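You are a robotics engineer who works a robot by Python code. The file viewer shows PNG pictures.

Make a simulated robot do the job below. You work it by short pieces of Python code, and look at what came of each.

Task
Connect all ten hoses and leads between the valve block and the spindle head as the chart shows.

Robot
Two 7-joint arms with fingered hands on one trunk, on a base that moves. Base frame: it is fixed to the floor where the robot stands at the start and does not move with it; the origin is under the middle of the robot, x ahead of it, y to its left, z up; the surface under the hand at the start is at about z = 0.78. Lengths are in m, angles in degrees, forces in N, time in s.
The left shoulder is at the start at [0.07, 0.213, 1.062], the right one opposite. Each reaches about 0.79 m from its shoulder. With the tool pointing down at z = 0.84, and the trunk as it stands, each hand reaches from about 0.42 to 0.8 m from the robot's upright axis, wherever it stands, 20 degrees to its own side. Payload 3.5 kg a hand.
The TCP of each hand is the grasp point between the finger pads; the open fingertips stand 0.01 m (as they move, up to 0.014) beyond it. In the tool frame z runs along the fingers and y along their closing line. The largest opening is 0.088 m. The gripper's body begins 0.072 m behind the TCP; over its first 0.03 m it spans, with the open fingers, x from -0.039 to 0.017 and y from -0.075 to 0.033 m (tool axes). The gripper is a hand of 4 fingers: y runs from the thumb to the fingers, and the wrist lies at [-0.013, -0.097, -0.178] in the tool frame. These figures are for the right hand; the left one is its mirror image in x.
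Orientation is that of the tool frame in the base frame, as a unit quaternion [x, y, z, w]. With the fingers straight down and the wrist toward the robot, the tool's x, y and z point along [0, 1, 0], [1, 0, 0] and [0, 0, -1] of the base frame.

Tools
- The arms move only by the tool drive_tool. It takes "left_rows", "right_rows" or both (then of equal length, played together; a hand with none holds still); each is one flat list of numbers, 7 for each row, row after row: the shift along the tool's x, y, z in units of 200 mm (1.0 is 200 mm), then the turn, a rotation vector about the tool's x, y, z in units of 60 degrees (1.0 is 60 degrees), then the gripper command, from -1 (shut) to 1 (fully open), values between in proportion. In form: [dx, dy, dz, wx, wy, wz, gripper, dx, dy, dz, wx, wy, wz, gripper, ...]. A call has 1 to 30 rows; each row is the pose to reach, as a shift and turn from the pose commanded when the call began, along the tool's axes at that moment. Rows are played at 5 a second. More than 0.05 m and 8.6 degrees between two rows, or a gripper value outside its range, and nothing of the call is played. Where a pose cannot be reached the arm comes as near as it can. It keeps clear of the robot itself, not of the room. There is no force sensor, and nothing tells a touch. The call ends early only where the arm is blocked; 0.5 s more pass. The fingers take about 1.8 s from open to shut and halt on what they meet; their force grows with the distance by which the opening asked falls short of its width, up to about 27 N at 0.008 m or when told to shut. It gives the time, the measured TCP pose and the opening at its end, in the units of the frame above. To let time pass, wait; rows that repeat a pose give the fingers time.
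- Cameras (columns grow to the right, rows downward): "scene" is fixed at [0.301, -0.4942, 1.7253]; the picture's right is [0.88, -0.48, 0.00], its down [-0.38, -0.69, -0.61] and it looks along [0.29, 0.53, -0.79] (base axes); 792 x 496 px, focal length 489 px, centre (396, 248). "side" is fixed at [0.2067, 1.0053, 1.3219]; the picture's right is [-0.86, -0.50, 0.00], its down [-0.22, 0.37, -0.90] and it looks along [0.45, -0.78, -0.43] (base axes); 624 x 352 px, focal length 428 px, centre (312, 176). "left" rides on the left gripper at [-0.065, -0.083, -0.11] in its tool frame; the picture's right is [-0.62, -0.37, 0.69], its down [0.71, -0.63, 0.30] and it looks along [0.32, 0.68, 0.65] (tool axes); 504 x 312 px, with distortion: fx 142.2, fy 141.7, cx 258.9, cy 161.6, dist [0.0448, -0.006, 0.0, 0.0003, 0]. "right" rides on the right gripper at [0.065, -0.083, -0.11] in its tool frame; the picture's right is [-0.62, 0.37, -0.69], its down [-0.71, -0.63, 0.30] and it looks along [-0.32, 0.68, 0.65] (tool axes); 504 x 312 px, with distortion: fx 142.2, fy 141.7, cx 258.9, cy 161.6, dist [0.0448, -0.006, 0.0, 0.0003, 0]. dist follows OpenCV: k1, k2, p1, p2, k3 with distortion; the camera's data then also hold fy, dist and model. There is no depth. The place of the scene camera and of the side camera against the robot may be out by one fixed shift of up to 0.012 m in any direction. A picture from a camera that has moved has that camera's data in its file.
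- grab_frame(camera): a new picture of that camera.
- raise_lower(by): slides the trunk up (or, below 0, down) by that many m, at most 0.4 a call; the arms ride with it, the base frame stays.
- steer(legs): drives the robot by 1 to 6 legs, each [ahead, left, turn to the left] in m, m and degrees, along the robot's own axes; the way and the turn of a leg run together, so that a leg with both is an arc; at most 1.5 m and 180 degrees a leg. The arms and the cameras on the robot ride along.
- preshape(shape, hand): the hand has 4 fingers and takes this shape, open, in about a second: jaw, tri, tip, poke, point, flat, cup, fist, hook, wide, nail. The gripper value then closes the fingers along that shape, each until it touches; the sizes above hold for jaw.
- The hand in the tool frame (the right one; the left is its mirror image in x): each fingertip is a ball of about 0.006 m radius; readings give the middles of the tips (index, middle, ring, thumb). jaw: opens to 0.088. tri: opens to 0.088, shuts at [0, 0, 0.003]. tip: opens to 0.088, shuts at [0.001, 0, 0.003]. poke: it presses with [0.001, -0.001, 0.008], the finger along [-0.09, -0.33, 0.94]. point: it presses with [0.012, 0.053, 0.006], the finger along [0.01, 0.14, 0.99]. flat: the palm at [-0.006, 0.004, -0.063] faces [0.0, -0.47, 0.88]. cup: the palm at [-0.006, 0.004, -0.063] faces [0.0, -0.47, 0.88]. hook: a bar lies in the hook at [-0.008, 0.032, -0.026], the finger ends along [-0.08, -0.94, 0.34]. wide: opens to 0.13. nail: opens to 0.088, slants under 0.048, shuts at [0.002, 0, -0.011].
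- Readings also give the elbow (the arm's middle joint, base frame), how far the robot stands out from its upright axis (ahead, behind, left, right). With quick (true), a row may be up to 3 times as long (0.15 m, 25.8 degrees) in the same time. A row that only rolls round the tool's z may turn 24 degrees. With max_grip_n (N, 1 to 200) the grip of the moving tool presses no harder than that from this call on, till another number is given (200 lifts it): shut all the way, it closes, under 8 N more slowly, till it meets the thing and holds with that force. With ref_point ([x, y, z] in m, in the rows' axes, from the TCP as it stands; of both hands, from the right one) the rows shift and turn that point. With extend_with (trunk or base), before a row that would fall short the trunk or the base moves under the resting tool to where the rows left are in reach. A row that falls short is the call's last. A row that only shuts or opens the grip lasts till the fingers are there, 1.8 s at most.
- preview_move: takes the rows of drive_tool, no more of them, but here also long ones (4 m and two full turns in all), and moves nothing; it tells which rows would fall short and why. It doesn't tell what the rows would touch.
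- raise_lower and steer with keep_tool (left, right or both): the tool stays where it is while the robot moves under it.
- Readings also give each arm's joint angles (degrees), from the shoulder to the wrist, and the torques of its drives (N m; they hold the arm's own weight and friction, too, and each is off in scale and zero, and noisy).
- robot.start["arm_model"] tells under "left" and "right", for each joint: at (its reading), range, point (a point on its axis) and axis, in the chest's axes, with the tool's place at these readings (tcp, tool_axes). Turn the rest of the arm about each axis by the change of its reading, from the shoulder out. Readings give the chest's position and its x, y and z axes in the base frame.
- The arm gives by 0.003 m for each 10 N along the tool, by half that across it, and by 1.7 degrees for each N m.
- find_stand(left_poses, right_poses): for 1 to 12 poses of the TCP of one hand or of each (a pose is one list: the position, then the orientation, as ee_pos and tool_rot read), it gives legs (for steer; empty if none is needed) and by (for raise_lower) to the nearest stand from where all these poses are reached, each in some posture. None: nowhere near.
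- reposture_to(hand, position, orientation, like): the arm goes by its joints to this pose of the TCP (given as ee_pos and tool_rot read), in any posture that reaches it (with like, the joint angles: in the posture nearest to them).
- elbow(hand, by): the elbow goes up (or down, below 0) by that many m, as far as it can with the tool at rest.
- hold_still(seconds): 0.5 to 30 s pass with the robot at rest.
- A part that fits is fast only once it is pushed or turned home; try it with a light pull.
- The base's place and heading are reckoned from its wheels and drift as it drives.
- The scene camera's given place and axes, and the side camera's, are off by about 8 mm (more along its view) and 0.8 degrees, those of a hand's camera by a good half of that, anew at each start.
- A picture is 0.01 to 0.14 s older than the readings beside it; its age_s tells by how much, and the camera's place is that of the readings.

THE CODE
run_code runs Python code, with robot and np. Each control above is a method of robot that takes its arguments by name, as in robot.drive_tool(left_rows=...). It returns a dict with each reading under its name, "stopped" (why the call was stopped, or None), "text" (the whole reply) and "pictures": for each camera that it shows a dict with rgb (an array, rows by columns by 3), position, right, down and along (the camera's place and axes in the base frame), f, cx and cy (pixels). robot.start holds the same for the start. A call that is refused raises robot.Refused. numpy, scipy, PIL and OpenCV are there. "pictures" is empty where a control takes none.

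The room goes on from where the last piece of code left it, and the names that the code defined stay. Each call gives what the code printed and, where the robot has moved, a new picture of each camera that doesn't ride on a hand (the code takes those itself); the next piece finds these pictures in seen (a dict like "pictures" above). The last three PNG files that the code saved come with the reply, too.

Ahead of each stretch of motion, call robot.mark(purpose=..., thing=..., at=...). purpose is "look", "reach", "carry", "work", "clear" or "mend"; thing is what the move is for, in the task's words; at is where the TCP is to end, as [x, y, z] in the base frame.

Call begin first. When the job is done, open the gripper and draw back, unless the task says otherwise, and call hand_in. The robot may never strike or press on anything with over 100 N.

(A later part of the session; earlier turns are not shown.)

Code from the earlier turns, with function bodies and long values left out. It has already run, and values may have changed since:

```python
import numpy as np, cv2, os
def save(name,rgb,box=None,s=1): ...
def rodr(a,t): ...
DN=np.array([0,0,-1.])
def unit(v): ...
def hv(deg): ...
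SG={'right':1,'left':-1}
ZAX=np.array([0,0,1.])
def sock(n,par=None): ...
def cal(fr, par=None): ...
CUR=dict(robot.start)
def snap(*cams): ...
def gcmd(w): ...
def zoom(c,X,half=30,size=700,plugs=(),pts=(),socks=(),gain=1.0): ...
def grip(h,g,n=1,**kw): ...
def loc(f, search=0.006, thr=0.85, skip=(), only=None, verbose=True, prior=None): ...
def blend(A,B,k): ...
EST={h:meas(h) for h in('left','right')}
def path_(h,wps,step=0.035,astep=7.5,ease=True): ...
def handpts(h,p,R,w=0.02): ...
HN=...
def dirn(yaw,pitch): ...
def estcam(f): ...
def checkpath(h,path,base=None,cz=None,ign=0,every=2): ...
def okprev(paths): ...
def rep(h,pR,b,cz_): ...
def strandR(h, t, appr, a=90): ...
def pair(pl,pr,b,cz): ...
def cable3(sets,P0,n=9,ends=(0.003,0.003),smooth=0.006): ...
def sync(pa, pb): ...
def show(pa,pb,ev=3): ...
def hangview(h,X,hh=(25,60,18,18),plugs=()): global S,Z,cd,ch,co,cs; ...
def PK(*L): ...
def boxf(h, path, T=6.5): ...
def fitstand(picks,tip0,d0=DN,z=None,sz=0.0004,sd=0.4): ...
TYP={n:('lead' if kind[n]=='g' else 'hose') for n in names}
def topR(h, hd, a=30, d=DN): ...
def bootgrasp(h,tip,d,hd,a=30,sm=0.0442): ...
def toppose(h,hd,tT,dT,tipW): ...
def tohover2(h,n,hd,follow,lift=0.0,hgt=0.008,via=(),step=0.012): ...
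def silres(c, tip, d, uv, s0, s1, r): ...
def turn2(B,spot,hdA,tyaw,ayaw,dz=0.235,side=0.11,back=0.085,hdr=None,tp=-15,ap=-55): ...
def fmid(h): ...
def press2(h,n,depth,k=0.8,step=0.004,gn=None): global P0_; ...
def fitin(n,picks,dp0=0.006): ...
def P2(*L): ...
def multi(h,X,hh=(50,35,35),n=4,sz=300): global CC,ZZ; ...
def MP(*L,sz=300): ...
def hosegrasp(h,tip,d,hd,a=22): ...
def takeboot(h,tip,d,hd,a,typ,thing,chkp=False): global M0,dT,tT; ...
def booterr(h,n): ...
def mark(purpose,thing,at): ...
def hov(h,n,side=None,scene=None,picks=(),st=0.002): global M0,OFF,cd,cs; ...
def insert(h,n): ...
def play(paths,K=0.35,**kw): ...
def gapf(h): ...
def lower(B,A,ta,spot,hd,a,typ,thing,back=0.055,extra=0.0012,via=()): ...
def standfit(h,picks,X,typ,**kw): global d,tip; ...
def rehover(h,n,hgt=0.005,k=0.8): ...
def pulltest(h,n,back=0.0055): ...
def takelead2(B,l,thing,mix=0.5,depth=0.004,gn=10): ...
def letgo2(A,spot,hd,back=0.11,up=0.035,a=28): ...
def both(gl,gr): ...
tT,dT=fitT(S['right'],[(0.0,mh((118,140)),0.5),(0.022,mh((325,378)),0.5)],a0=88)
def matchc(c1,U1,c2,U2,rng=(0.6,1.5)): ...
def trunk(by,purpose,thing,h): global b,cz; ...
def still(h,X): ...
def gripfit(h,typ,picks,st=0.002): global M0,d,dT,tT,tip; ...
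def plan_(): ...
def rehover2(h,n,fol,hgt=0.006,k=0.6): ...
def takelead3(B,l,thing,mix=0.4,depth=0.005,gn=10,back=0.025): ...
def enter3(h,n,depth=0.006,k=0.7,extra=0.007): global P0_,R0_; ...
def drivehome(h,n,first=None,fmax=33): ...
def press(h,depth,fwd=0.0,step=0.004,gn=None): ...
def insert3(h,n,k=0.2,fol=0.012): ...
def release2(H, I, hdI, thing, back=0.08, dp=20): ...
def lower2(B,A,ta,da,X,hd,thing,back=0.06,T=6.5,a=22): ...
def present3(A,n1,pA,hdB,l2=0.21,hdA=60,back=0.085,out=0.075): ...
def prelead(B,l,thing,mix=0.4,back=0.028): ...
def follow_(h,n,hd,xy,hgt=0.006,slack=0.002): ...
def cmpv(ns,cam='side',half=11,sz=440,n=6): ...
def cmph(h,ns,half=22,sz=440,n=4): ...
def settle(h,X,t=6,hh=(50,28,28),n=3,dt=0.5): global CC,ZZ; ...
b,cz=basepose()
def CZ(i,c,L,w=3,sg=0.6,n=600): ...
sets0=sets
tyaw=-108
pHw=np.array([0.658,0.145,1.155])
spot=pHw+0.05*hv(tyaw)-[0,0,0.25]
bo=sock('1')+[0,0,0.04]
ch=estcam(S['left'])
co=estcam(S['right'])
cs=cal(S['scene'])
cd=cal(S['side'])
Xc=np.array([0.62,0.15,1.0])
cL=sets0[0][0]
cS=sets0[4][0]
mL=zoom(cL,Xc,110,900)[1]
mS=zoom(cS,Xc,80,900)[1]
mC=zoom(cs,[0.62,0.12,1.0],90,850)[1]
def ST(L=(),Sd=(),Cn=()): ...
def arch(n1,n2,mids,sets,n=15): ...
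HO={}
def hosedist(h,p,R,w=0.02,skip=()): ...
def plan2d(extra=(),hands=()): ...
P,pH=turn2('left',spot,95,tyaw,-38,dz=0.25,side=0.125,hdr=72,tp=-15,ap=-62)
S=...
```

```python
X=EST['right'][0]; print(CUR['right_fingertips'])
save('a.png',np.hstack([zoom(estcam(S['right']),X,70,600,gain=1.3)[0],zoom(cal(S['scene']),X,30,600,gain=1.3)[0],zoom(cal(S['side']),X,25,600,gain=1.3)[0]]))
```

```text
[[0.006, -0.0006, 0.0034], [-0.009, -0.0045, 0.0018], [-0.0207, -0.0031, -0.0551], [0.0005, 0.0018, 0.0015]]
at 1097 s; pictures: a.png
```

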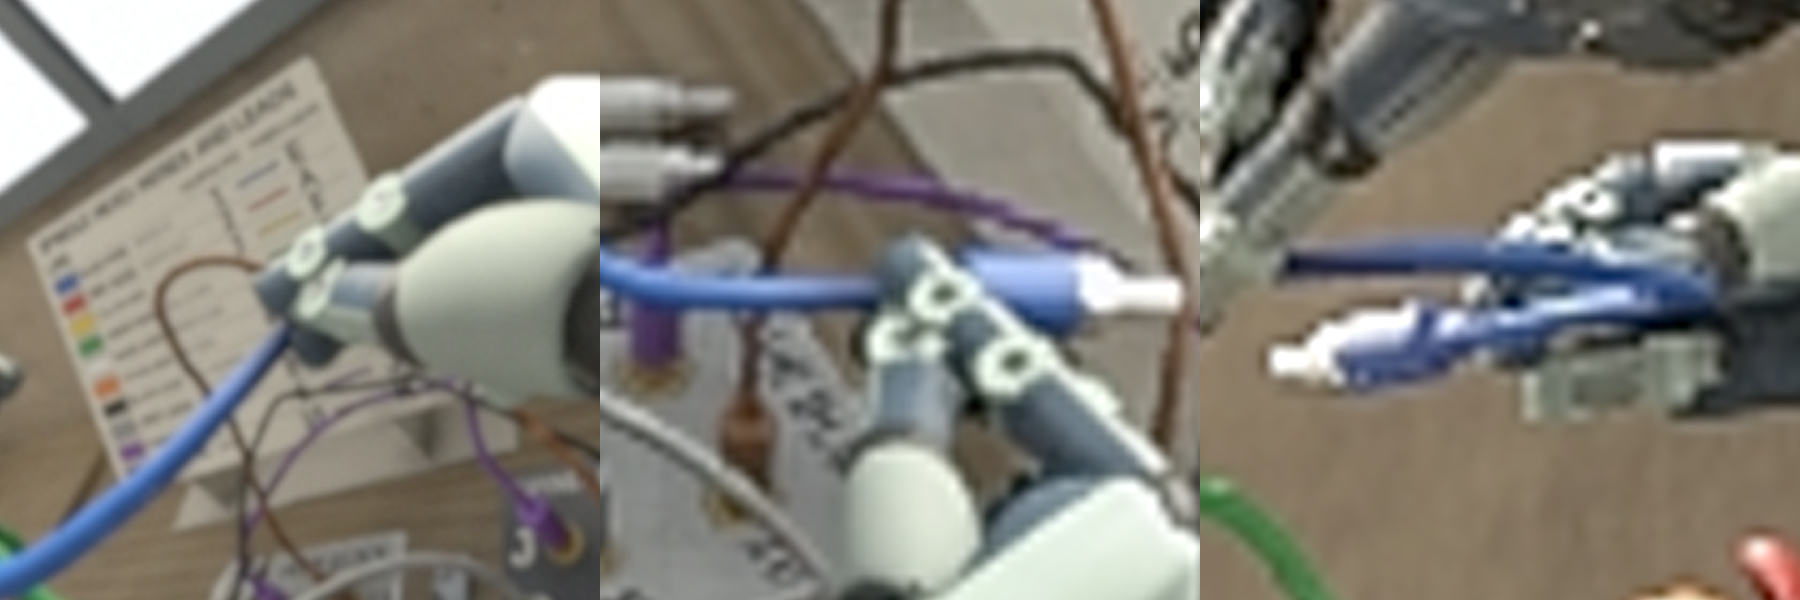

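```python
def letgo3(A,pre,hd,a=22,bk=0.035):
    p,R=EST[A]; Rg=topR(A,hd,a); p1=p-bk*R[:,2]; mid=0.5*(p1+pre)-0.02*unit(R[:,2]*[1,1,0])
    pa=path_(A,[(p1,R,None),(mid,blend((p,R),(p,Rg),0.5)[1],None),(pre,Rg,None)],step=0.028,astep=7.5)
    return [(x[0],x[1],gcmd(0.03)) for x in pa]
pre=np.array([0.628,-0.045,1.03]); pa=letgo3('right',pre,110)
print([hosedist('right',*x[:2],0.03)[0] for x in pa[::2]]); show([(*EST['left'],0)],pa,4)
if checkpath('right',pa)>0.005 and okprev({'right':pa}):
    mark('reach','blue hose plug',pre); grip('right',gcmd(0.03)); play({'right':pa})
    S=snap(); X=np.array([0.63,0.07,1.0]); save('a.png',np.hstack([zoom(cal(S['side']),X,70,450,gain=1.3)[0],zoom(cal(S['scene']),X,70,450,gain=1.3)[0],zoom(estcam(S['left']),X,110,450,gain=1.3)[0],zoom(estcam(S['right']),X,110,450,gain=1.3)[0]]))
```

```text
[(0.073, 'orange', 'th1'), (0.092, 'orange', 'th'), (0.097, 'orange', 'th'), (0.097, 'brown', 'mid'), (0.083, 'brown', 'mid'), (0.067, 'brown', 'idx'), (0.055, 'brown', 'idx1')]
0 [0.658 0.145 1.155] [0.641 0.01  1.136] d 0.137 L m21 e0.000 R m24 e0.000 gap 0.107 idx1/idx
4 [0.658 0.145 1.155] [ 0.626 -0.041  1.111] d 0.194 L m21 e0.000 R m25 e0.000 gap 0.159 idx1/idx
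8 [0.658 0.145 1.155] [ 0.625 -0.048  1.064] d 0.216 L m21 e0.000 R m31 e0.000 gap 0.161 cam/cam
12 [0.658 0.145 1.155] [ 0.628 -0.045  1.03 ] d 0.229 L m21 e0.000 R m35 e0.000 gap 0.131 cam/cam
right rows 13 min margin 22 ikerr 0.000 closest 0.072 ('idx', 'H', 12)
right open 0.0297 tips [[0.0069, 0.0212, 0.0027], [-0.001, -0.0223, 0.0016]] t 1101.1
right at [ 0.627  -0.0448  1.0301] err mm [-1.   0.2  0.1] deg [ 0.1 -0.1 -0.1] open 0.0302 q [133   5  -6 109 -34   4 -13] t 1104.3
at 1104 s; pictures: scene, side, a.png
```

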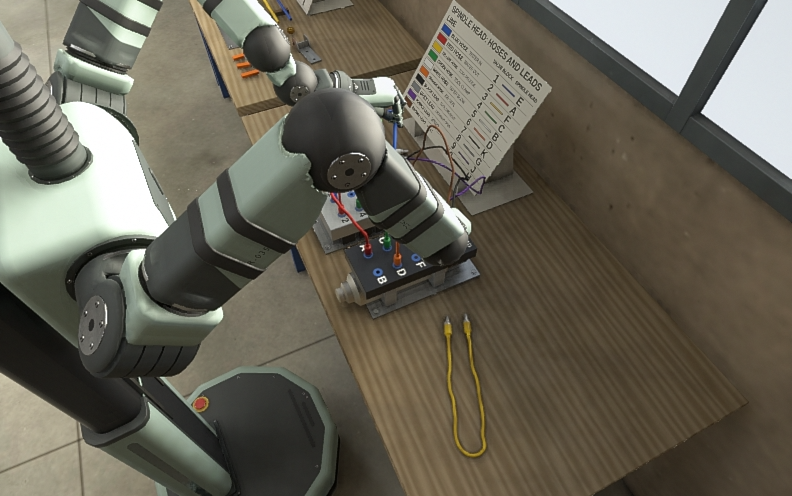

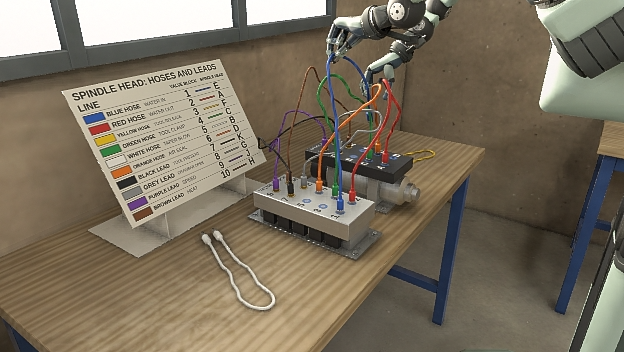

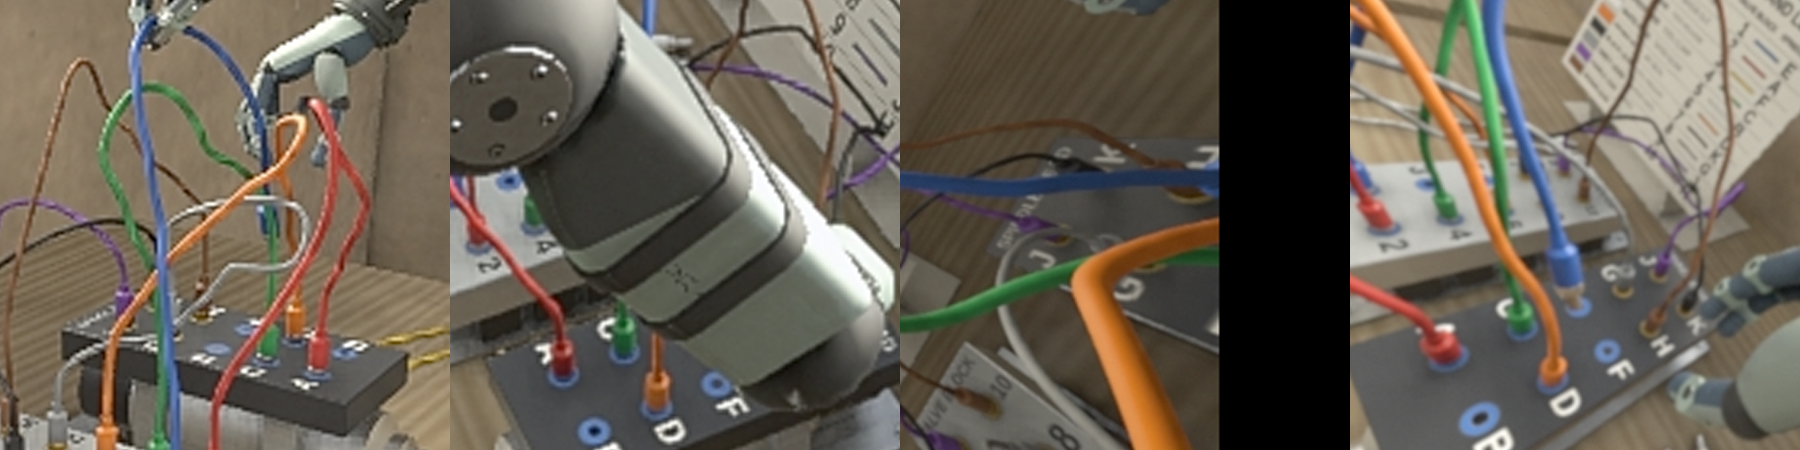

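```python
multi('right',np.array([0.61,0.04,0.985]))
```

```text
at 1104 s; pictures: a.png
```

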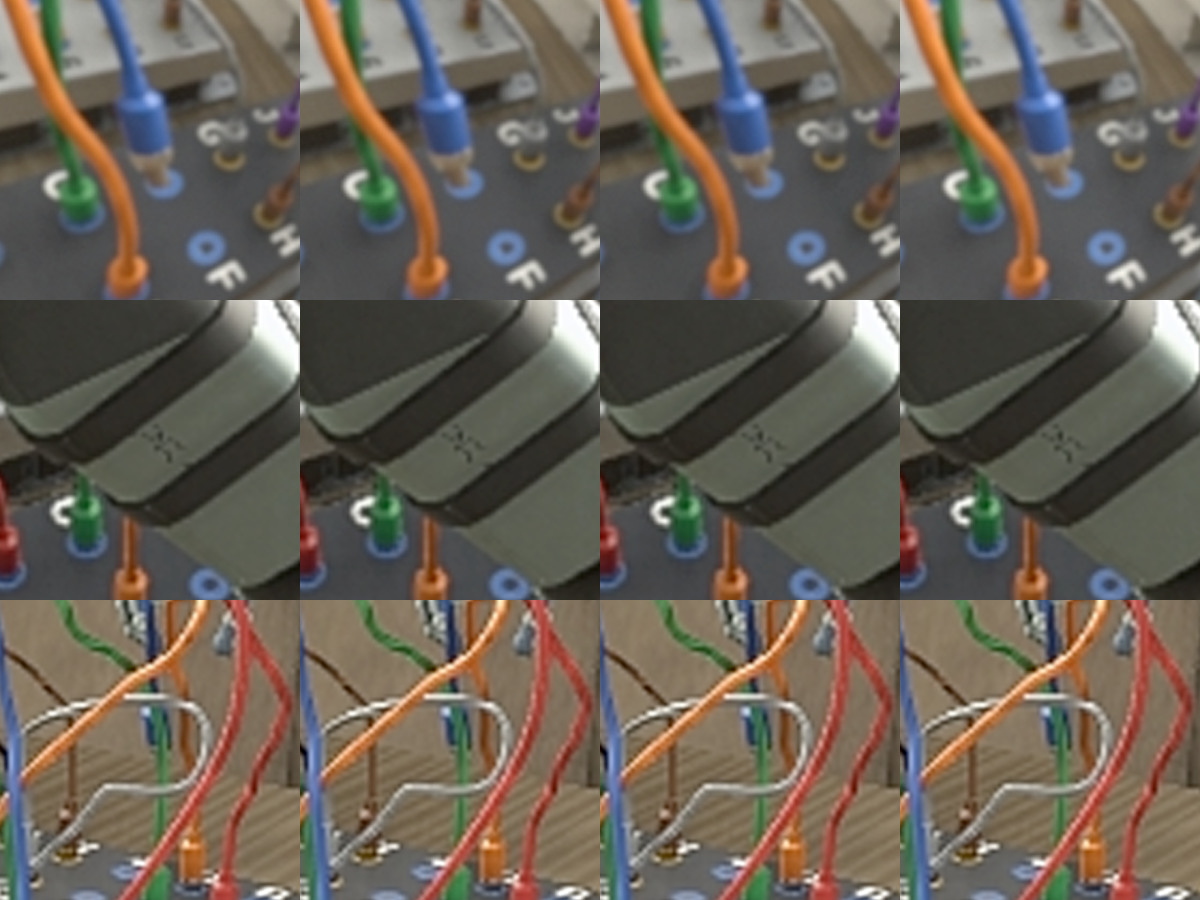

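```python
X=np.array([0.61,0.04,0.985]); hangview('right',X,hh=(25,60,18,18))
print(ch['position'],cd['position'])
```

```text
loc right ['B', 'F'] shift mm [-0.2  0.5  0.1] deg [ 0.02  0.01 -0.02] rms px 0.08
[ 0.5501 -0.0553  1.1564] [0.2117 1.0014 1.3252]
at 1104 s; pictures: a.png
```

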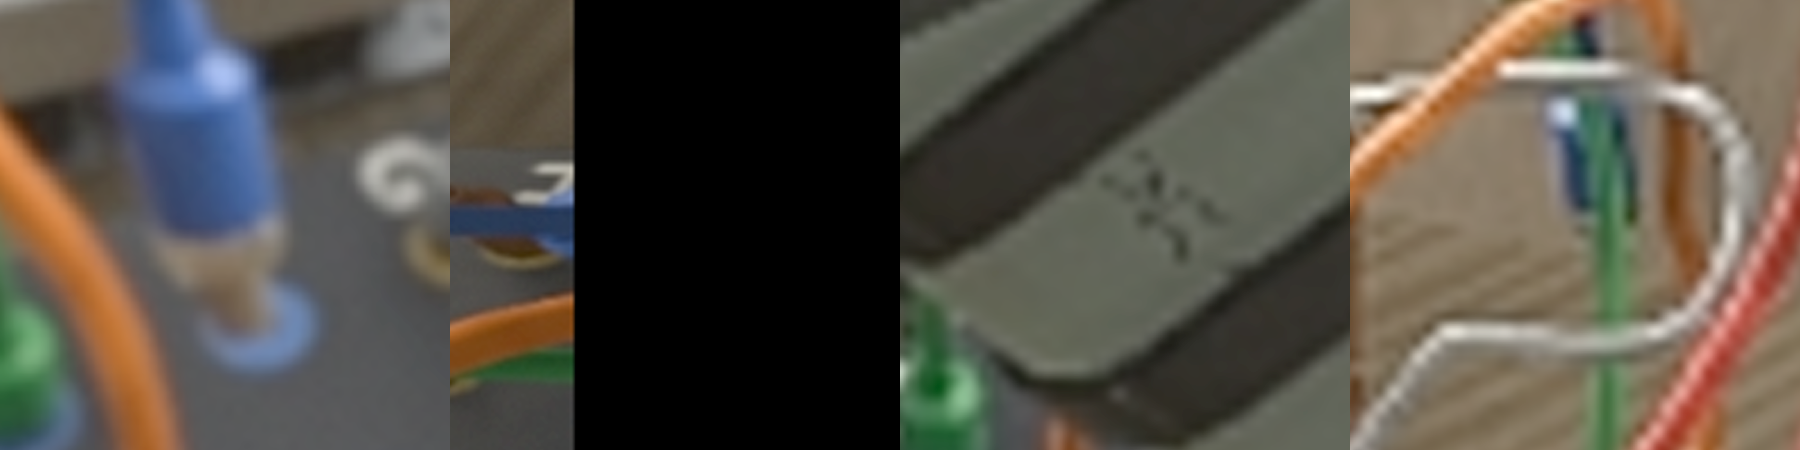

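```python
picks=PK((0,0.0,243,312,0.6),(0,0.022,212,212,0.7),(0,0.043,187,82,0.6),(0,None,168,10,0.6),(3,0.043,1584,100,0.5),(3,0.022,1602,215,0.5),(3,None,1573,25,0.7),(1,None,560,222,2.0))
tip,d=fitstand(picks,np.array([0.612,0.035,0.965]))
save('a.png',np.hstack([zoom(c,X,k,450,gain=1.4,plugs=[(tip,d,'hose')])[0] for c,k in zip((ch,co,cs,cd),(25,60,18,18))]))
```

```text
res [ 0.  -0.6  1.1  0.4 -1.  -0.3 -0.3 -0.2  0.2  2.5 -1.8 -1.8 -0.8 -1.5] sd mm [0.7 0.9 0.8] deg [1.  1.7] tip [0.6089 0.0341 0.9705] d [ 0.019 -0.306 -0.952] lean 18
at 1104 s; pictures: a.png
```

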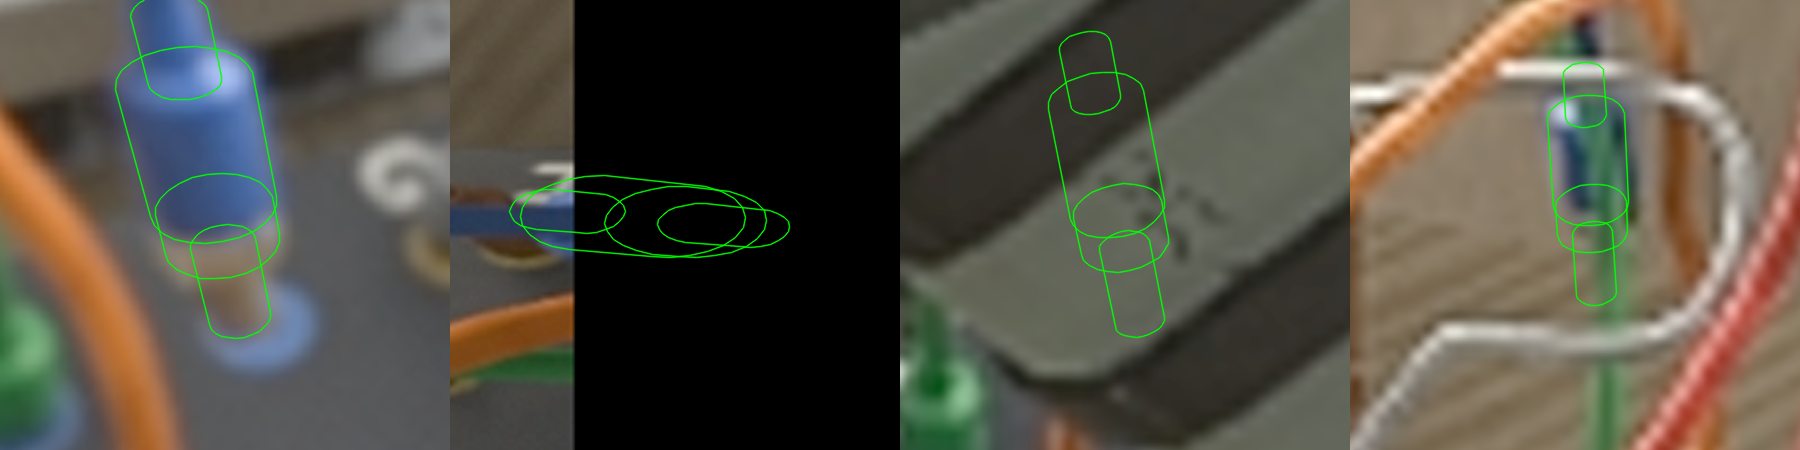

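```python
sh=np.array([0.024,0.002,-0.028]); pl=(EST['left'][0]+sh,EST['left'][1]); t2=tip+sh
print(np.linalg.norm(pl[0]-bo),hosedist('left',*pl,0.005)[:2])
for a in (22,28):
  for hd in (100,108,115):
    pR=bootgrasp('right',t2,d,hd,a,0.0492); pE=bootgrasp('right',sock('E')-[0,0,0.017],DN,hd,a,0.0492)
    print(a,hd,pair(pl,pR,b,cz)[0],hosedist('right',*pR,0.02)[:3],'| E',rep('right',pE,b,cz),hosedist('right',*pE,0.012)[:3])
```

```text
0.2897577817460336 [(0.01, 'green', 'th2'), (0.045, 'red', 'cam')]
22 100 L m26 e0.000 R m31 e0.000 gap 0.007 cam/cam [(0.003, 'orange', 'th2'), (0.018, 'green', 'th1'), (0.018, 'grey', 'idx1')] | E m35 -0.003 idx2/G [(-0.006, 'orange', 'th3'), (0.003, 'grey', 'idx2'), (0.005, 'brown', 'knR')]
22 108 L m26 e0.000 R m32 e0.000 gap 0.009 cam/cam [(0.005, 'orange', 'th1'), (0.014, 'grey', 'idx1'), (0.022, 'green', 'th1')] | E m35 0.002 idx2/G [(-0.003, 'orange', 'th3'), (0.0, 'grey', 'idx2'), (0.004, 'brown', 'knR')]
22 115 L m26 e0.000 R m32 e0.000 gap 0.014 cam/cam [(0.007, 'orange', 'th1'), (0.012, 'grey', 'idx1'), (0.026, 'brown', 'ringA')] | E m35 0.005 ringA/G [(0.001, 'grey', 'idx2'), (0.001, 'orange', 'th3'), (0.006, 'brown', 'knR')]
28 100 L m26 e0.000 R m33 e0.000 gap 0.008 cam/cam [(0.003, 'orange', 'th1'), (0.019, 'green', 'th1'), (0.02, 'grey', 'idx1')] | E m36 -0.006 idx2/G [(-0.006, 'orange', 'th3'), (0.001, 'brown', 'knR'), (0.005, 'grey', 'idx2')]
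28 108 L m26 e0.000 R m34 e0.000 gap 0.014 cam/cam [(0.005, 'orange', 'th1'), (0.016, 'grey', 'idx1'), (0.023, 'brown', 'ringA')] | E m36 -0.002 knR/H [(-0.001, 'brown', 'knR'), (-0.001, 'orange', 'th3'), (0.001, 'grey', 'idx2')]
28 115 L m26 e0.000 R m33 e0.000 gap 0.021 cam/cam [(0.008, 'orange', 'th1'), (0.013, 'grey', 'idx1'), (0.023, 'brown', 'ringA')] | E m36 0.000 knR/H [(-0.0, 'grey', 'idx2'), (0.001, 'brown', 'knR'), (0.005, 'orange', 'th3')]
at 1104 s; pictures: none, as the robot has not moved
```

```python
pL,RL=EST['left']; tg=SG['left']*RL[:,0]; print(tg,RL[:,2])
for rt in (0,12,20,-12):
  for yw in (0,-10):
    R2=rodr(ZAX,np.radians(yw))@rodr(tg,np.radians(rt))@RL; pl=(pL+sh,R2)
    pR=bootgrasp('right',t2,d,115,24,0.0492)
    print(rt,yw,R2[:,2].round(2),pair(pl,pR,b,cz)[0],hosedist('left',*pl,0.005)[:2],pair((pl[0]-[0,0,0.03],R2),bootgrasp('right',sock('E')+[0,0,0.006],DN,115,24,0.0492),b,cz)[0])
```

```text
[-0.2964 -0.9199 -0.2567] [ 0.5248  0.0677 -0.8485]
0 0 [ 0.52  0.07 -0.85] L m26 e0.000 R m32 e0.000 gap 0.016 cam/cam [(0.01, 'green', 'th2'), (0.045, 'red', 'cam')] L m27 e0.000 R m36 e0.000 gap 0.044 cam/cam
0 -10 [ 0.53 -0.02 -0.85] L m26 e0.000 R m32 e0.000 gap 0.039 cam/cam [(0.007, 'green', 'th2'), (0.028, 'red', 'cam')] L m26 e0.000 R m36 e0.000 gap 0.068 cam/cam
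12 0 [ 0.68 -0.01 -0.73] L m22 e0.000 R m32 e0.000 gap 0.016 cam/cam [(-0.0, 'green', 'th2'), (0.019, 'red', 'cam')] L m23 e0.000 R m36 e0.000 gap 0.045 cam/cam
12 -10 [ 0.67 -0.13 -0.73] L m23 e0.000 R m32 e0.000 gap 0.044 cam/cam [(-0.003, 'green', 'th2'), (-0.0, 'red', 'cam')] L m25 e0.000 R m36 e0.000 gap 0.072 cam/cam
20 0 [ 0.77 -0.07 -0.64] L m22 e0.000 R m32 e0.000 gap 0.023 cam/cam [(-0.007, 'green', 'th2'), (0.003, 'red', 'cam')] L m26 e0.000 R m36 e0.000 gap 0.050 cam/cam
20 -10 [ 0.74 -0.2  -0.64] L m24 e0.000 R m32 e0.000 gap 0.050 cam/cam [(-0.014, 'red', 'cam'), (-0.009, 'green', 'th2')] L m26 e0.000 R m36 e0.000 gap 0.078 cam/cam
-12 0 [ 0.35  0.15 -0.93] L m34 e0.000 R m32 e0.000 gap 0.028 cam/cam [(0.015, 'green', 'th1'), (0.046, 'brown', 'idx1')] L m34 e0.000 R m36 e0.000 gap 0.050 cam/cam
-12 -10 [ 0.37  0.08 -0.93] L m33 e0.000 R m32 e0.000 gap 0.043 cam/cam [(0.014, 'green', 'th1'), (0.048, 'brown', 'idx1')] L m32 e0.000 R m36 e0.000 gap 0.069 cam/cam
at 1104 s; pictures: none, as the robot has not moved
```

```python
Q=rodr(ZAX,np.radians(-5)); R2=Q@rodr(tg,np.radians(-10))@RL; sh=np.array([0.033,0.0,-0.028]); t2=pL+sh+Q@(tip-pL); d2=Q@d; print(t2)
pg,Rg=bootgrasp('right',t2,d2,113,24,0.0492); pre=pg-0.05*hv(100)+[0,0,0.006]
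P={'left':boxf('left',path_('left',[(pL+sh,R2,None)],step=0.008,astep=3)),'right':path_('right',[(pre,Rg,gcmd(0.026))],step=0.015,astep=4)}
P['left'],P['right']=sync(P['left'],P['right']); show(P['left'],P['right'],4); print([hosedist('right',*x[:2],0.03)[0] for x in P['right'][::3]])
if checkpath('right',P['right'])>0.005 and okprev(P):
    mark('reach','blue hose plug',pre); play(P); X=t2+[0,0.008,0.02]; multi('right',X,hh=(35,25,25))
```

```text
[0.6324 0.0387 0.9425]
0 [0.658 0.145 1.155] [ 0.628 -0.043  1.029] d 0.228 L m21 e0.000 R m35 e0.000 gap 0.128 cam/cam
4 [0.666 0.145 1.148] [ 0.632 -0.03   1.021] d 0.218 L m24 e0.000 R m36 e0.000 gap 0.108 cam/cam
8 [0.683 0.145 1.134] [ 0.638 -0.01   1.01 ] d 0.203 L m30 e0.000 R m37 e0.000 gap 0.079 cam/cam
12 [0.691 0.145 1.127] [0.641 0.003 1.002] d 0.195 L m33 e0.000 R m35 e0.000 gap 0.062 cam/cam
13 [0.691 0.145 1.127] [0.642 0.005 1.001] d 0.194 L m34 e0.000 R m35 e0.000 gap 0.060 cam/cam
[(0.052, 'brown', 'idx1'), (0.041, 'brown', 'idx1'), (0.025, 'brown', 'idx1'), (0.012, 'brown', 'idx1'), (0.01, 'brown', 'idx1')]
right rows 14 min margin 29 ikerr 0.000 closest 0.021 ('mid', 'H', 13)
left at [0.6911 0.1445 1.1272] err mm [ 0.3 -0.2  0.4] deg [ 0.  -0.3  0.2] open 0.0001 q [134  18  44 111  34  27 -33] t 1107.7
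right at [0.6427 0.0058 1.0011] err mm [ 0.7  0.5 -0. ] deg [-0.   0.2 -0.1] open 0.0264 q [131 -10   2 100 -17  -2  -4] t 1107.7
at 1108 s; pictures: scene, side, a.png
```

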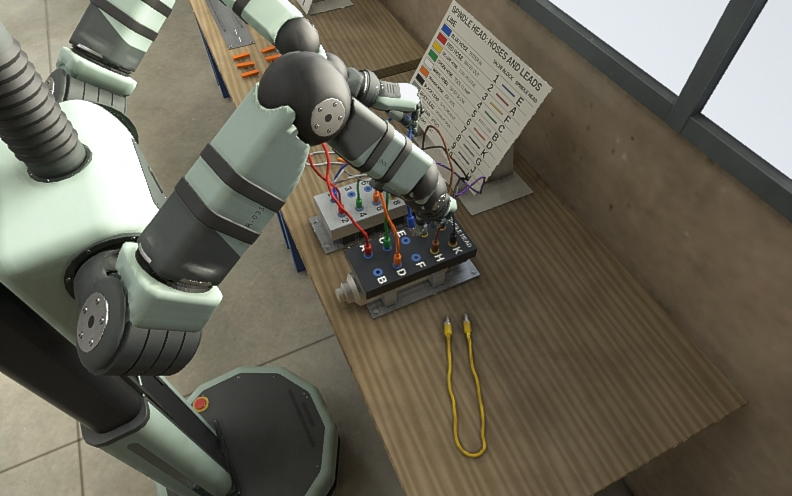

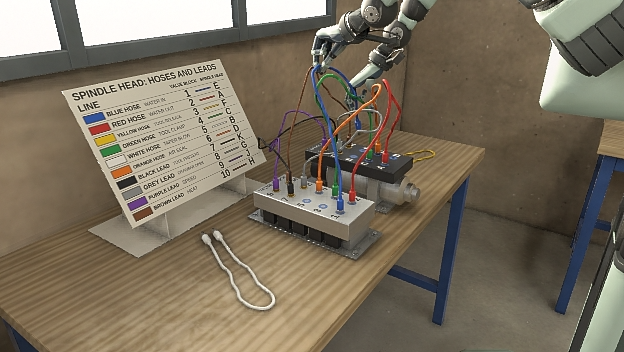

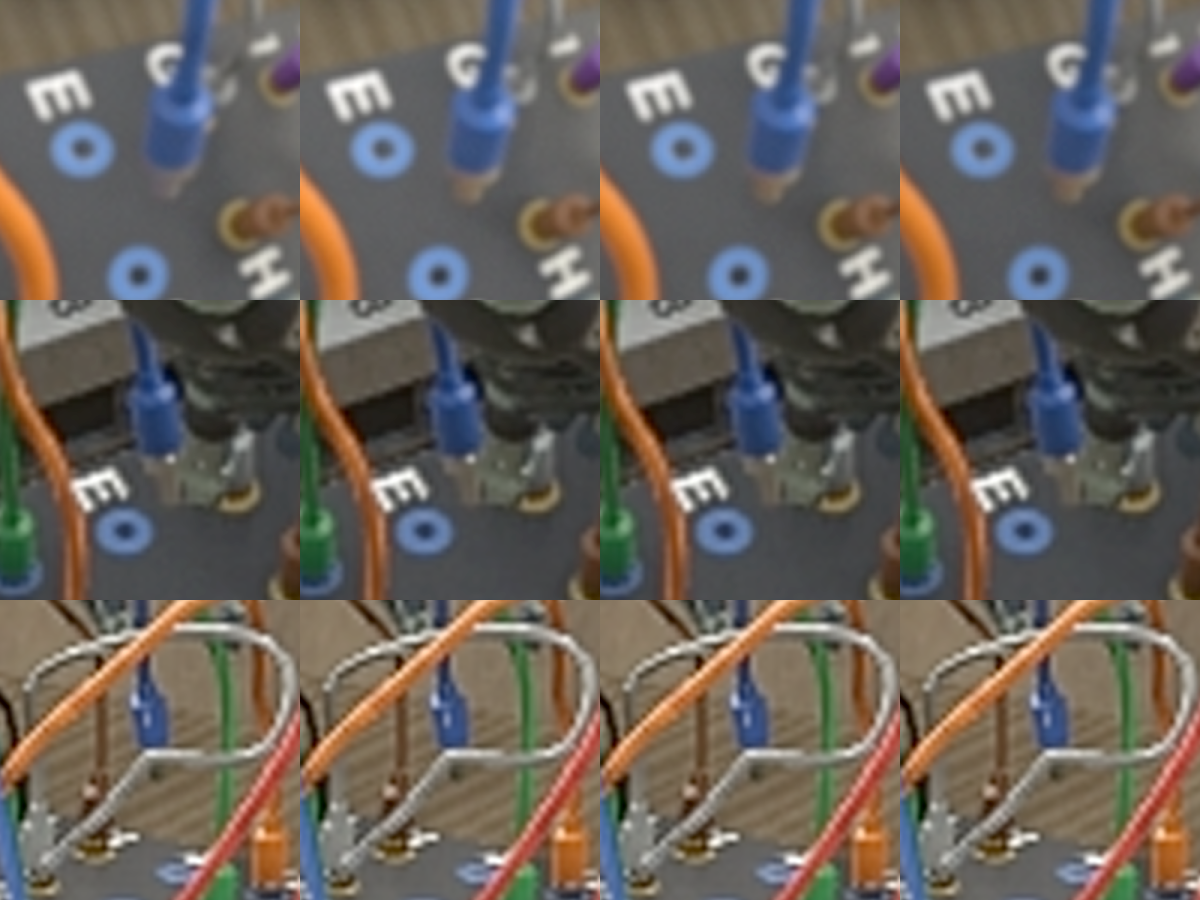

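```python
X=np.array([0.635,0.048,0.965]); hangview('right',X,hh=(22,60,16,16))
```

```text
loc right ['B', 'E', 'F'] shift mm [-0.4  0.3 -0.2] deg [ 0.01  0.02 -0.03] rms px 0.06
at 1108 s; pictures: a.png
```

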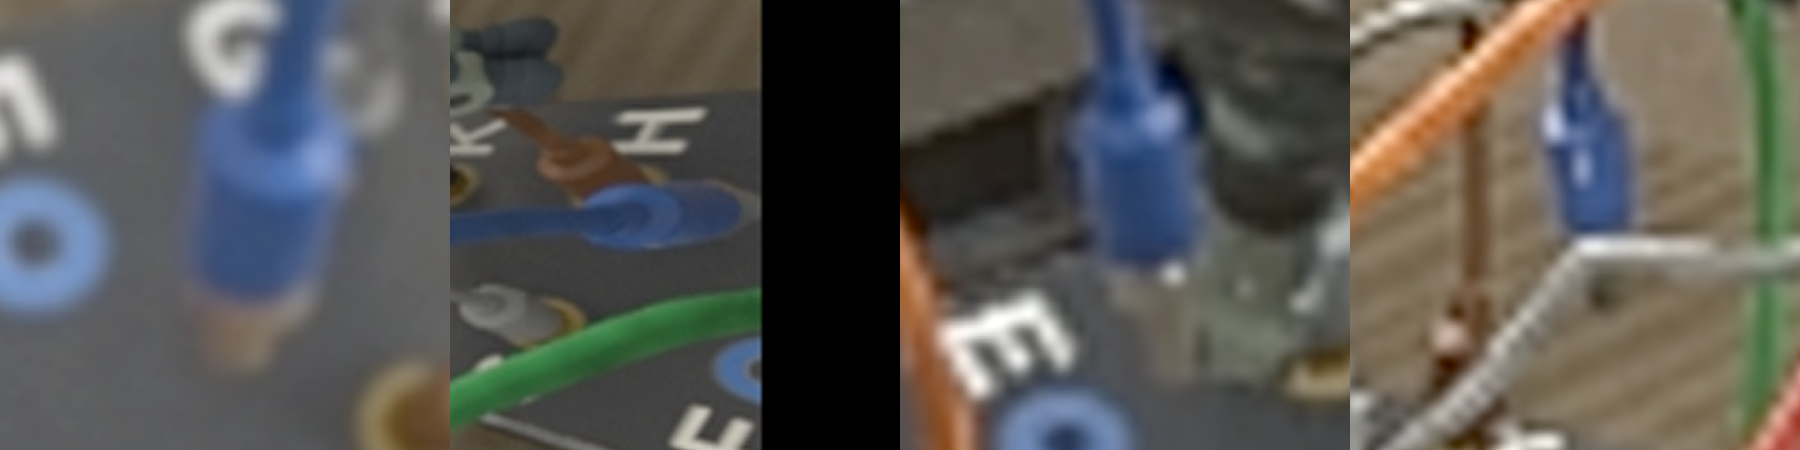

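```python
picks=PK((0,0.0,232,348,0.7),(0,0.022,252,255,0.7),(0,0.043,277,145,0.5),(1,0.043,633,217,1.5),(2,0.043,1136,120,0.5),(2,0.022,1152,238,0.6),(2,0.0,1170,360,0.8),(3,0.043,1584,112,0.5),(3,0.022,1597,232,0.6))
tip,d=fitstand(picks,np.array([0.637,0.04,0.945]))
save('a.png',np.hstack([zoom(c,X,k,450,gain=1.4,plugs=[(tip,d,'hose')])[0] for c,k in zip((ch,co,cs,cd),(22,60,16,16))]))
pR=bootgrasp('right',tip,d,113,24,0.0492); print(pair(EST['left'],pR,b,cz)[0],hosedist('right',*pR,0.02)[:3],pR[0]-EST['right'][0])
```

```text
res [ 0.  -0.4 -0.6 -0.1 -0.6 -0.1 -0.3 -1.2 -1.3 -1.1  0.8 -0.   1.1  0.5  1.   0.5  1.2 -0.1 -2.1] sd mm [0.8 0.8 0.8] deg [1.2 1.5] tip [0.6354 0.0369 0.9459] d [ 0.014 -0.329 -0.944] lean 19
L m34 e0.000 R m31 e0.000 gap 0.024 cam/cam [(0.01, 'orange', 'th1'), (0.011, 'grey', 'idx1'), (0.025, 'brown', 'ringA')] [-0.0072  0.0484 -0.003 ]
at 1108 s; pictures: a.png
```

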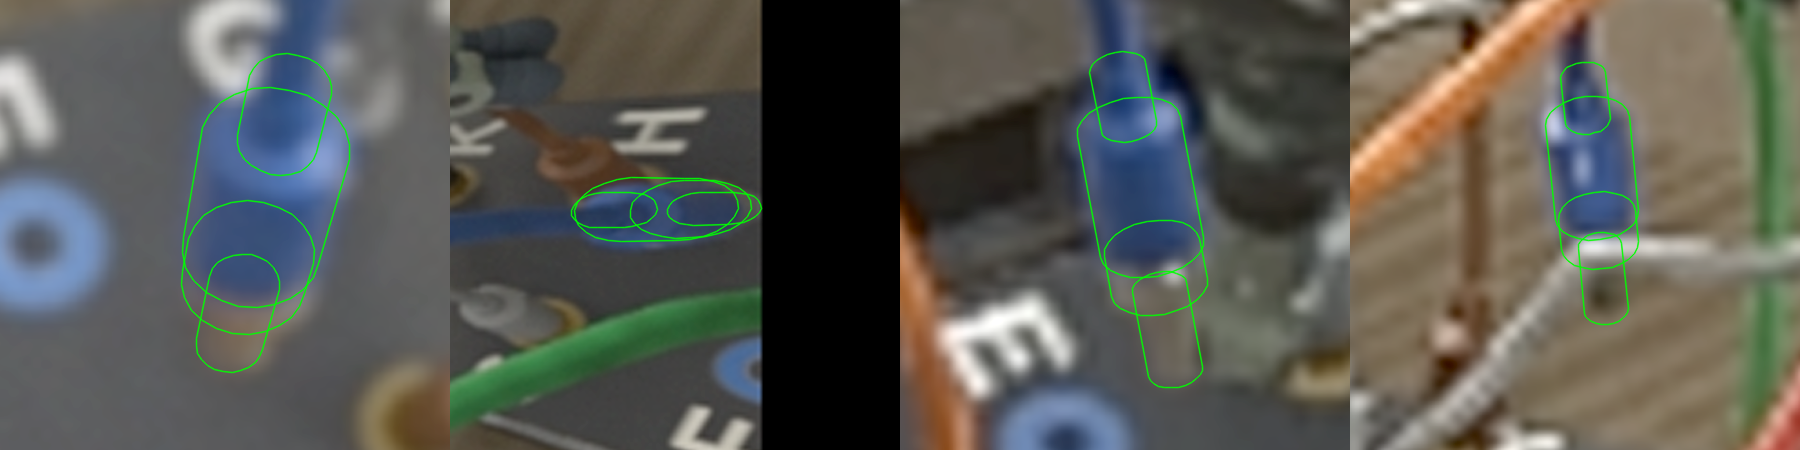

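```python
takeboot('right',tip,d,113,23,'hose','blue hose plug'); print(gapf('right'))
```

```text
right at [0.6342 0.0551 0.9991] err mm [-0.9  1.3  1.1] deg [0.  0.2 0.1] open 0.02 q [131 -12  15 100  -3   0  -3] t 1110.4
right open 0.0019 tips [[0.0076, 0.0082, 0.0034], [-0.0002, -0.008, 0.0026]] t 1111.9
[[0.0076, 0.0082, 0.0034], [-0.0067, 0.0064, 0.0032], [-0.0205, -0.0054, -0.0467], [-0.0002, -0.008, 0.0026]]
loc right ['3', '5', 'B'] shift mm [-0.9  0.3  0.3] deg [0.02 0.03 0.03] rms px 0.07
15.3
at 1112 s; pictures: scene, side, a.png
```

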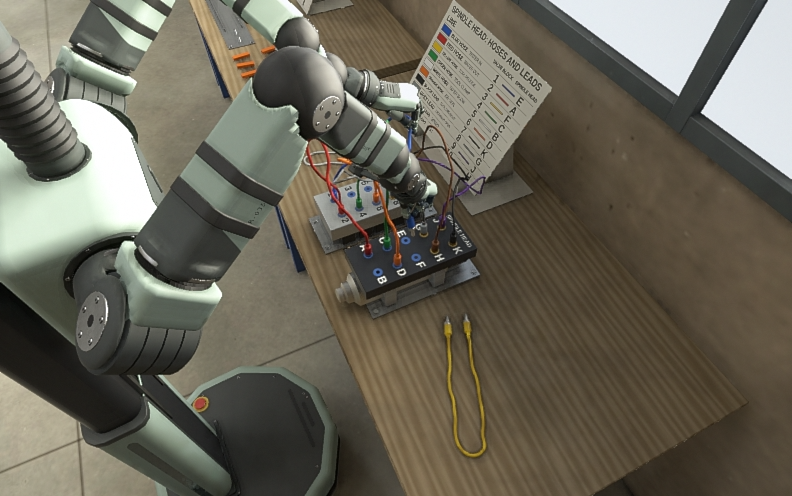

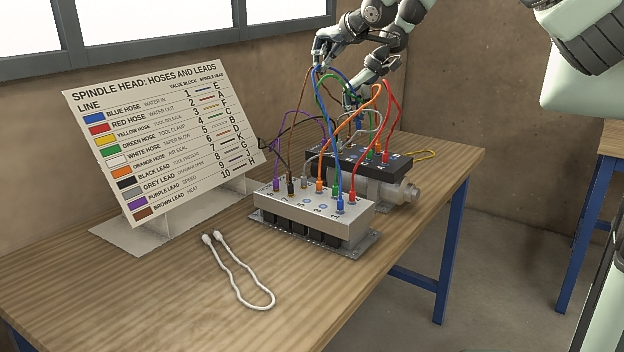

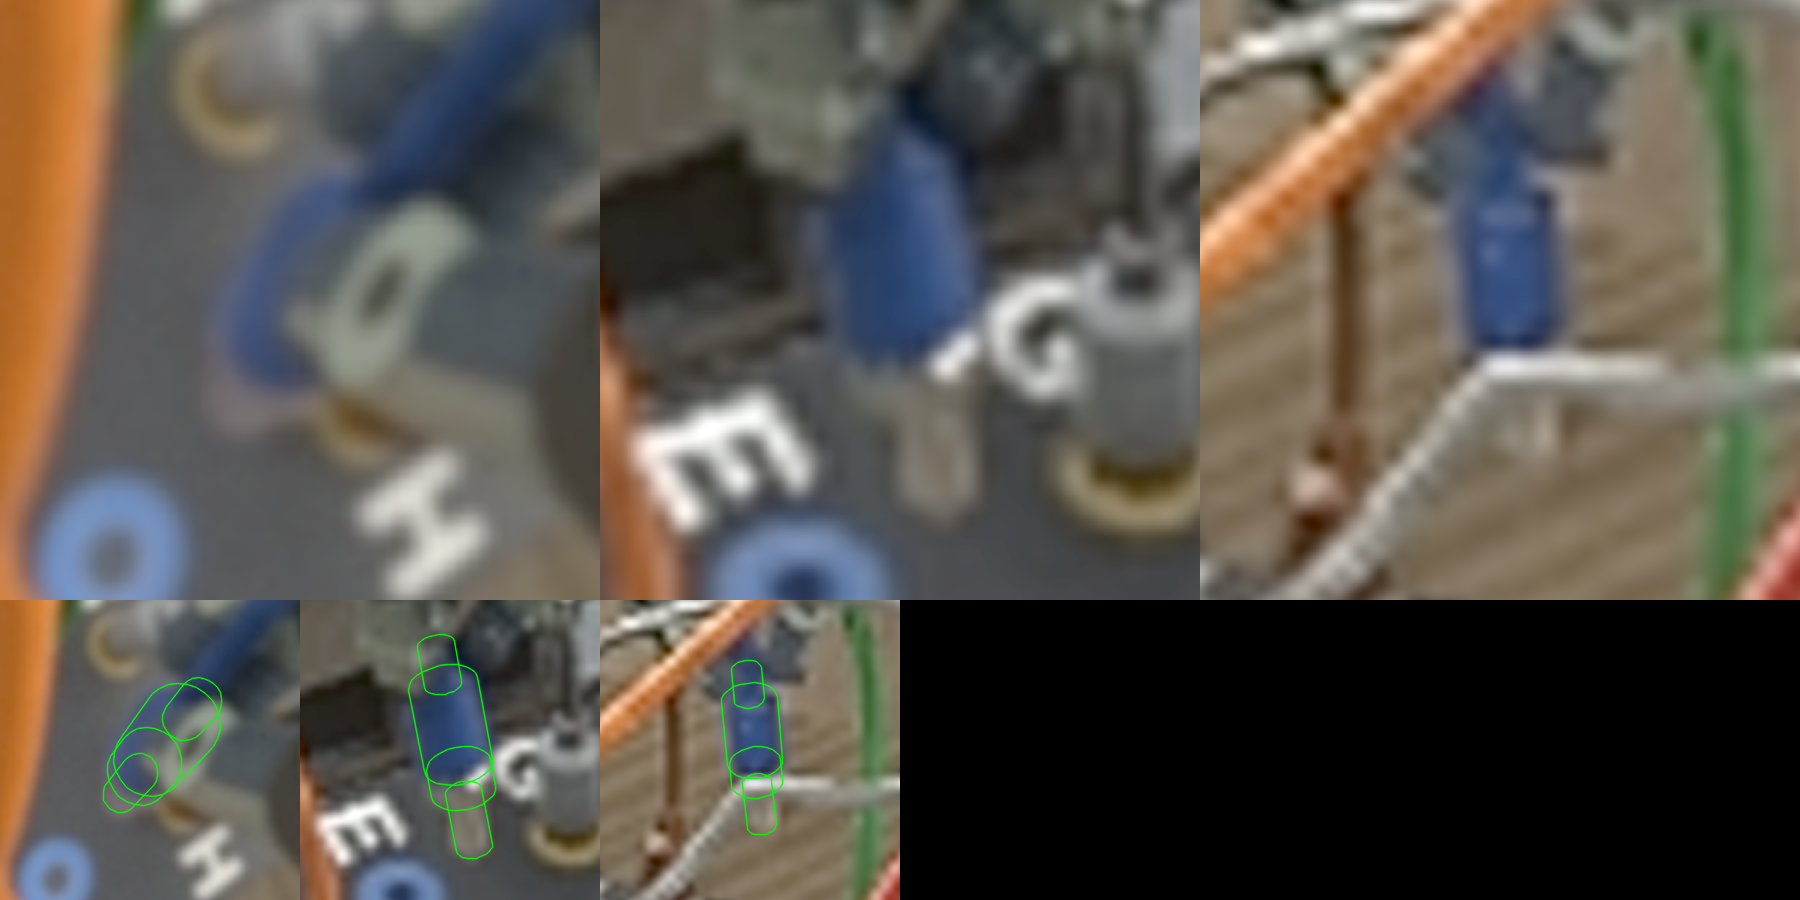

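```python
gripfit('right','hose',[(0,0.0,243,400,0.8),(1,0.0,942,500,0.5),(1,0.022,912,340,0.6),(1,0.036,895,230,0.7),(2,0.043,1503,200,0.6),(2,0.022,1516,340,0.6),(2,0.0,1530,452,0.8)])
fol=follow_('right','E',115,np.array([-0.005,0.005])); print(fol)
print(hosedist('left',EST['left'][0]+fol,EST['left'][1],0.005)[:2],hosedist('right',*toppose('right',115,tT,dT,sock('E')+[0,0,0.006]),0.012)[:3])
```

```text
res [ 0.1 -0.1 -0.4  0.  -0.6 -0.2  0.4  0.4  0.1 -0.2 -0.3 -0.1  0.   0.2 -0.  -1.2 -0.1  0.1] sd mm [0.7 0.7 0.8] deg [1.7 1.7] d [ 0.016 -0.342 -0.94 ]
tipT [-21.2  -0.4  51.3] [-0.4  -0.    0.91]
chord 0.167 holder [0.686 0.15  1.091] L m32 e0.000 R m36 e0.000 gap 0.056 cam/cam m36 0.007 ringA/G
[-0.005   0.005  -0.0354]
[(-0.001, 'green', 'th3'), (0.032, 'red', 'cam')] [(-0.0, 'grey', 'idx2'), (0.005, 'orange', 'th2'), (0.007, 'brown', 'knR')]
at 1112 s; pictures: none, as the robot has not moved
```

```python
fol=follow_('right','E',114,np.array([0.0,-0.015])); print(fol,np.linalg.norm(EST['left'][0]+fol-bo),hosedist('left',EST['left'][0]+fol,EST['left'][1],0.005)[:2])
tohover2('right','E',114,fol,hgt=0.006)
```

```text
chord 0.167 holder [0.691 0.13  1.1  ] L m35 e0.000 R m36 e0.000 gap 0.046 cam/cam m36 0.008 ringA/G
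[ 0.     -0.015  -0.0269] 0.282388049879993 [(0.014, 'green', 'th2'), (0.026, 'brown', 'idx1')]
right at [0.6356 0.0656 0.958 ] err mm [0.2 0.2 0.1] deg [-0.2  0.1 -0.1] open 0.0032 q [117   1  13  97 -20   9 -12] t 1114.4
left at [0.6923 0.1296 1.0998] err mm [ 1.4 -0.1 -0.2] deg [-0.1 -0.2  0.1] open 0.0001 q [130  14  44 110  33  31 -32] t 1114.4
loc right ['3'] shift mm [ 1.1 -0.3 -0.1] deg [-0.01 -0.03 -0.03] rms px 0.03
[[0.0076, 0.0068, 0.0037], [-0.0067, 0.0064, 0.0032], [-0.0205, -0.0054, -0.0467], [0.0002, -0.0085, 0.0017]]
at 1114 s; pictures: scene, side, a.png
```

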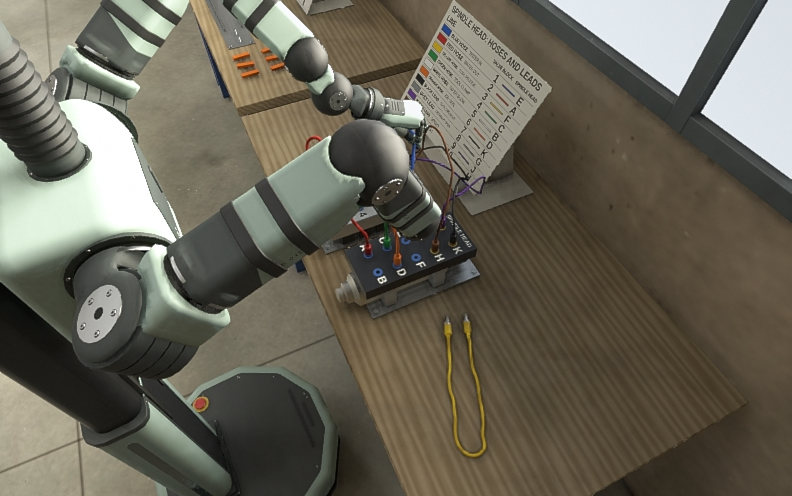

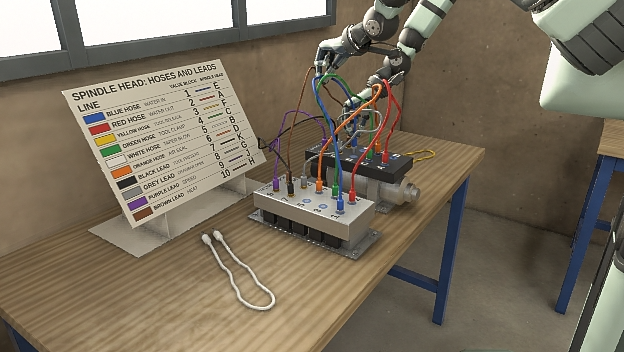

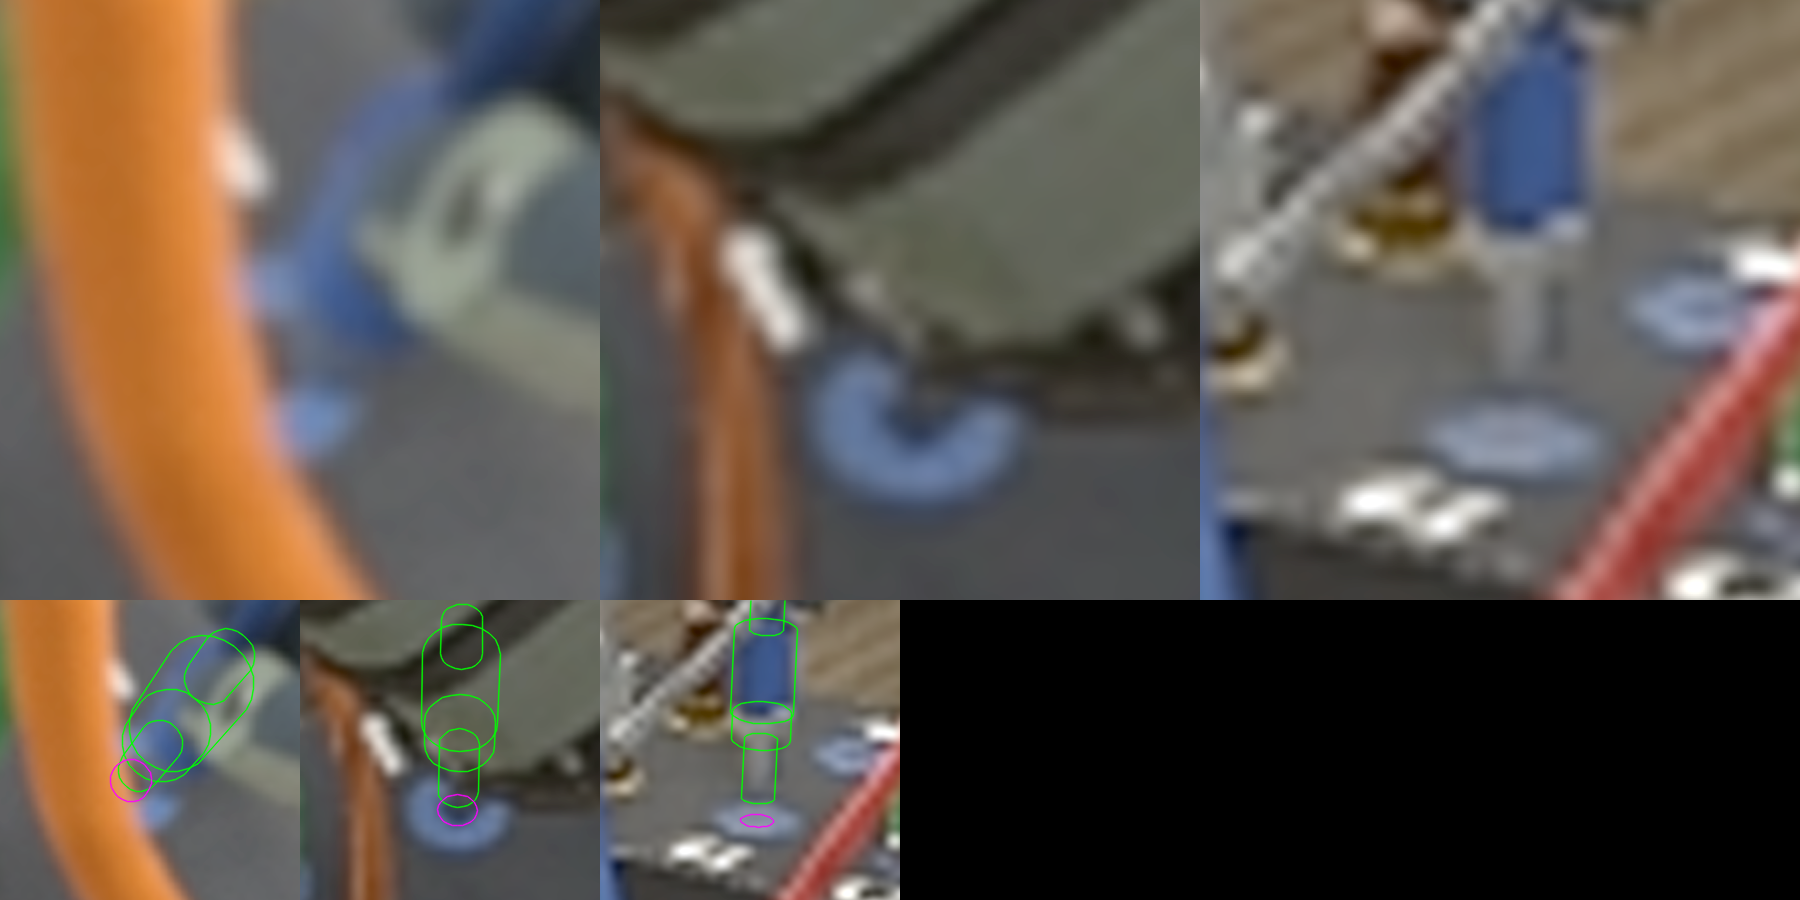

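```python
fL=snap('left')['left']; gL=loc(fL,prior=EST['left'],thr=0.8); cL2=cal(gL); p,R=EST['right']
ZL=zoom(cL2,sock('E')+[0,0,0.016],30,700,gain=1.5); save('b.png',np.hstack([ZL[0],zoom(cL2,sock('E')+[0,0,0.016],30,700,gain=1.5,plugs=[(p+R@tT,R@dT,'hose')],socks=['E'])[0]]))
```

```text
no sockets seen
at 1114 s; pictures: b.png
```

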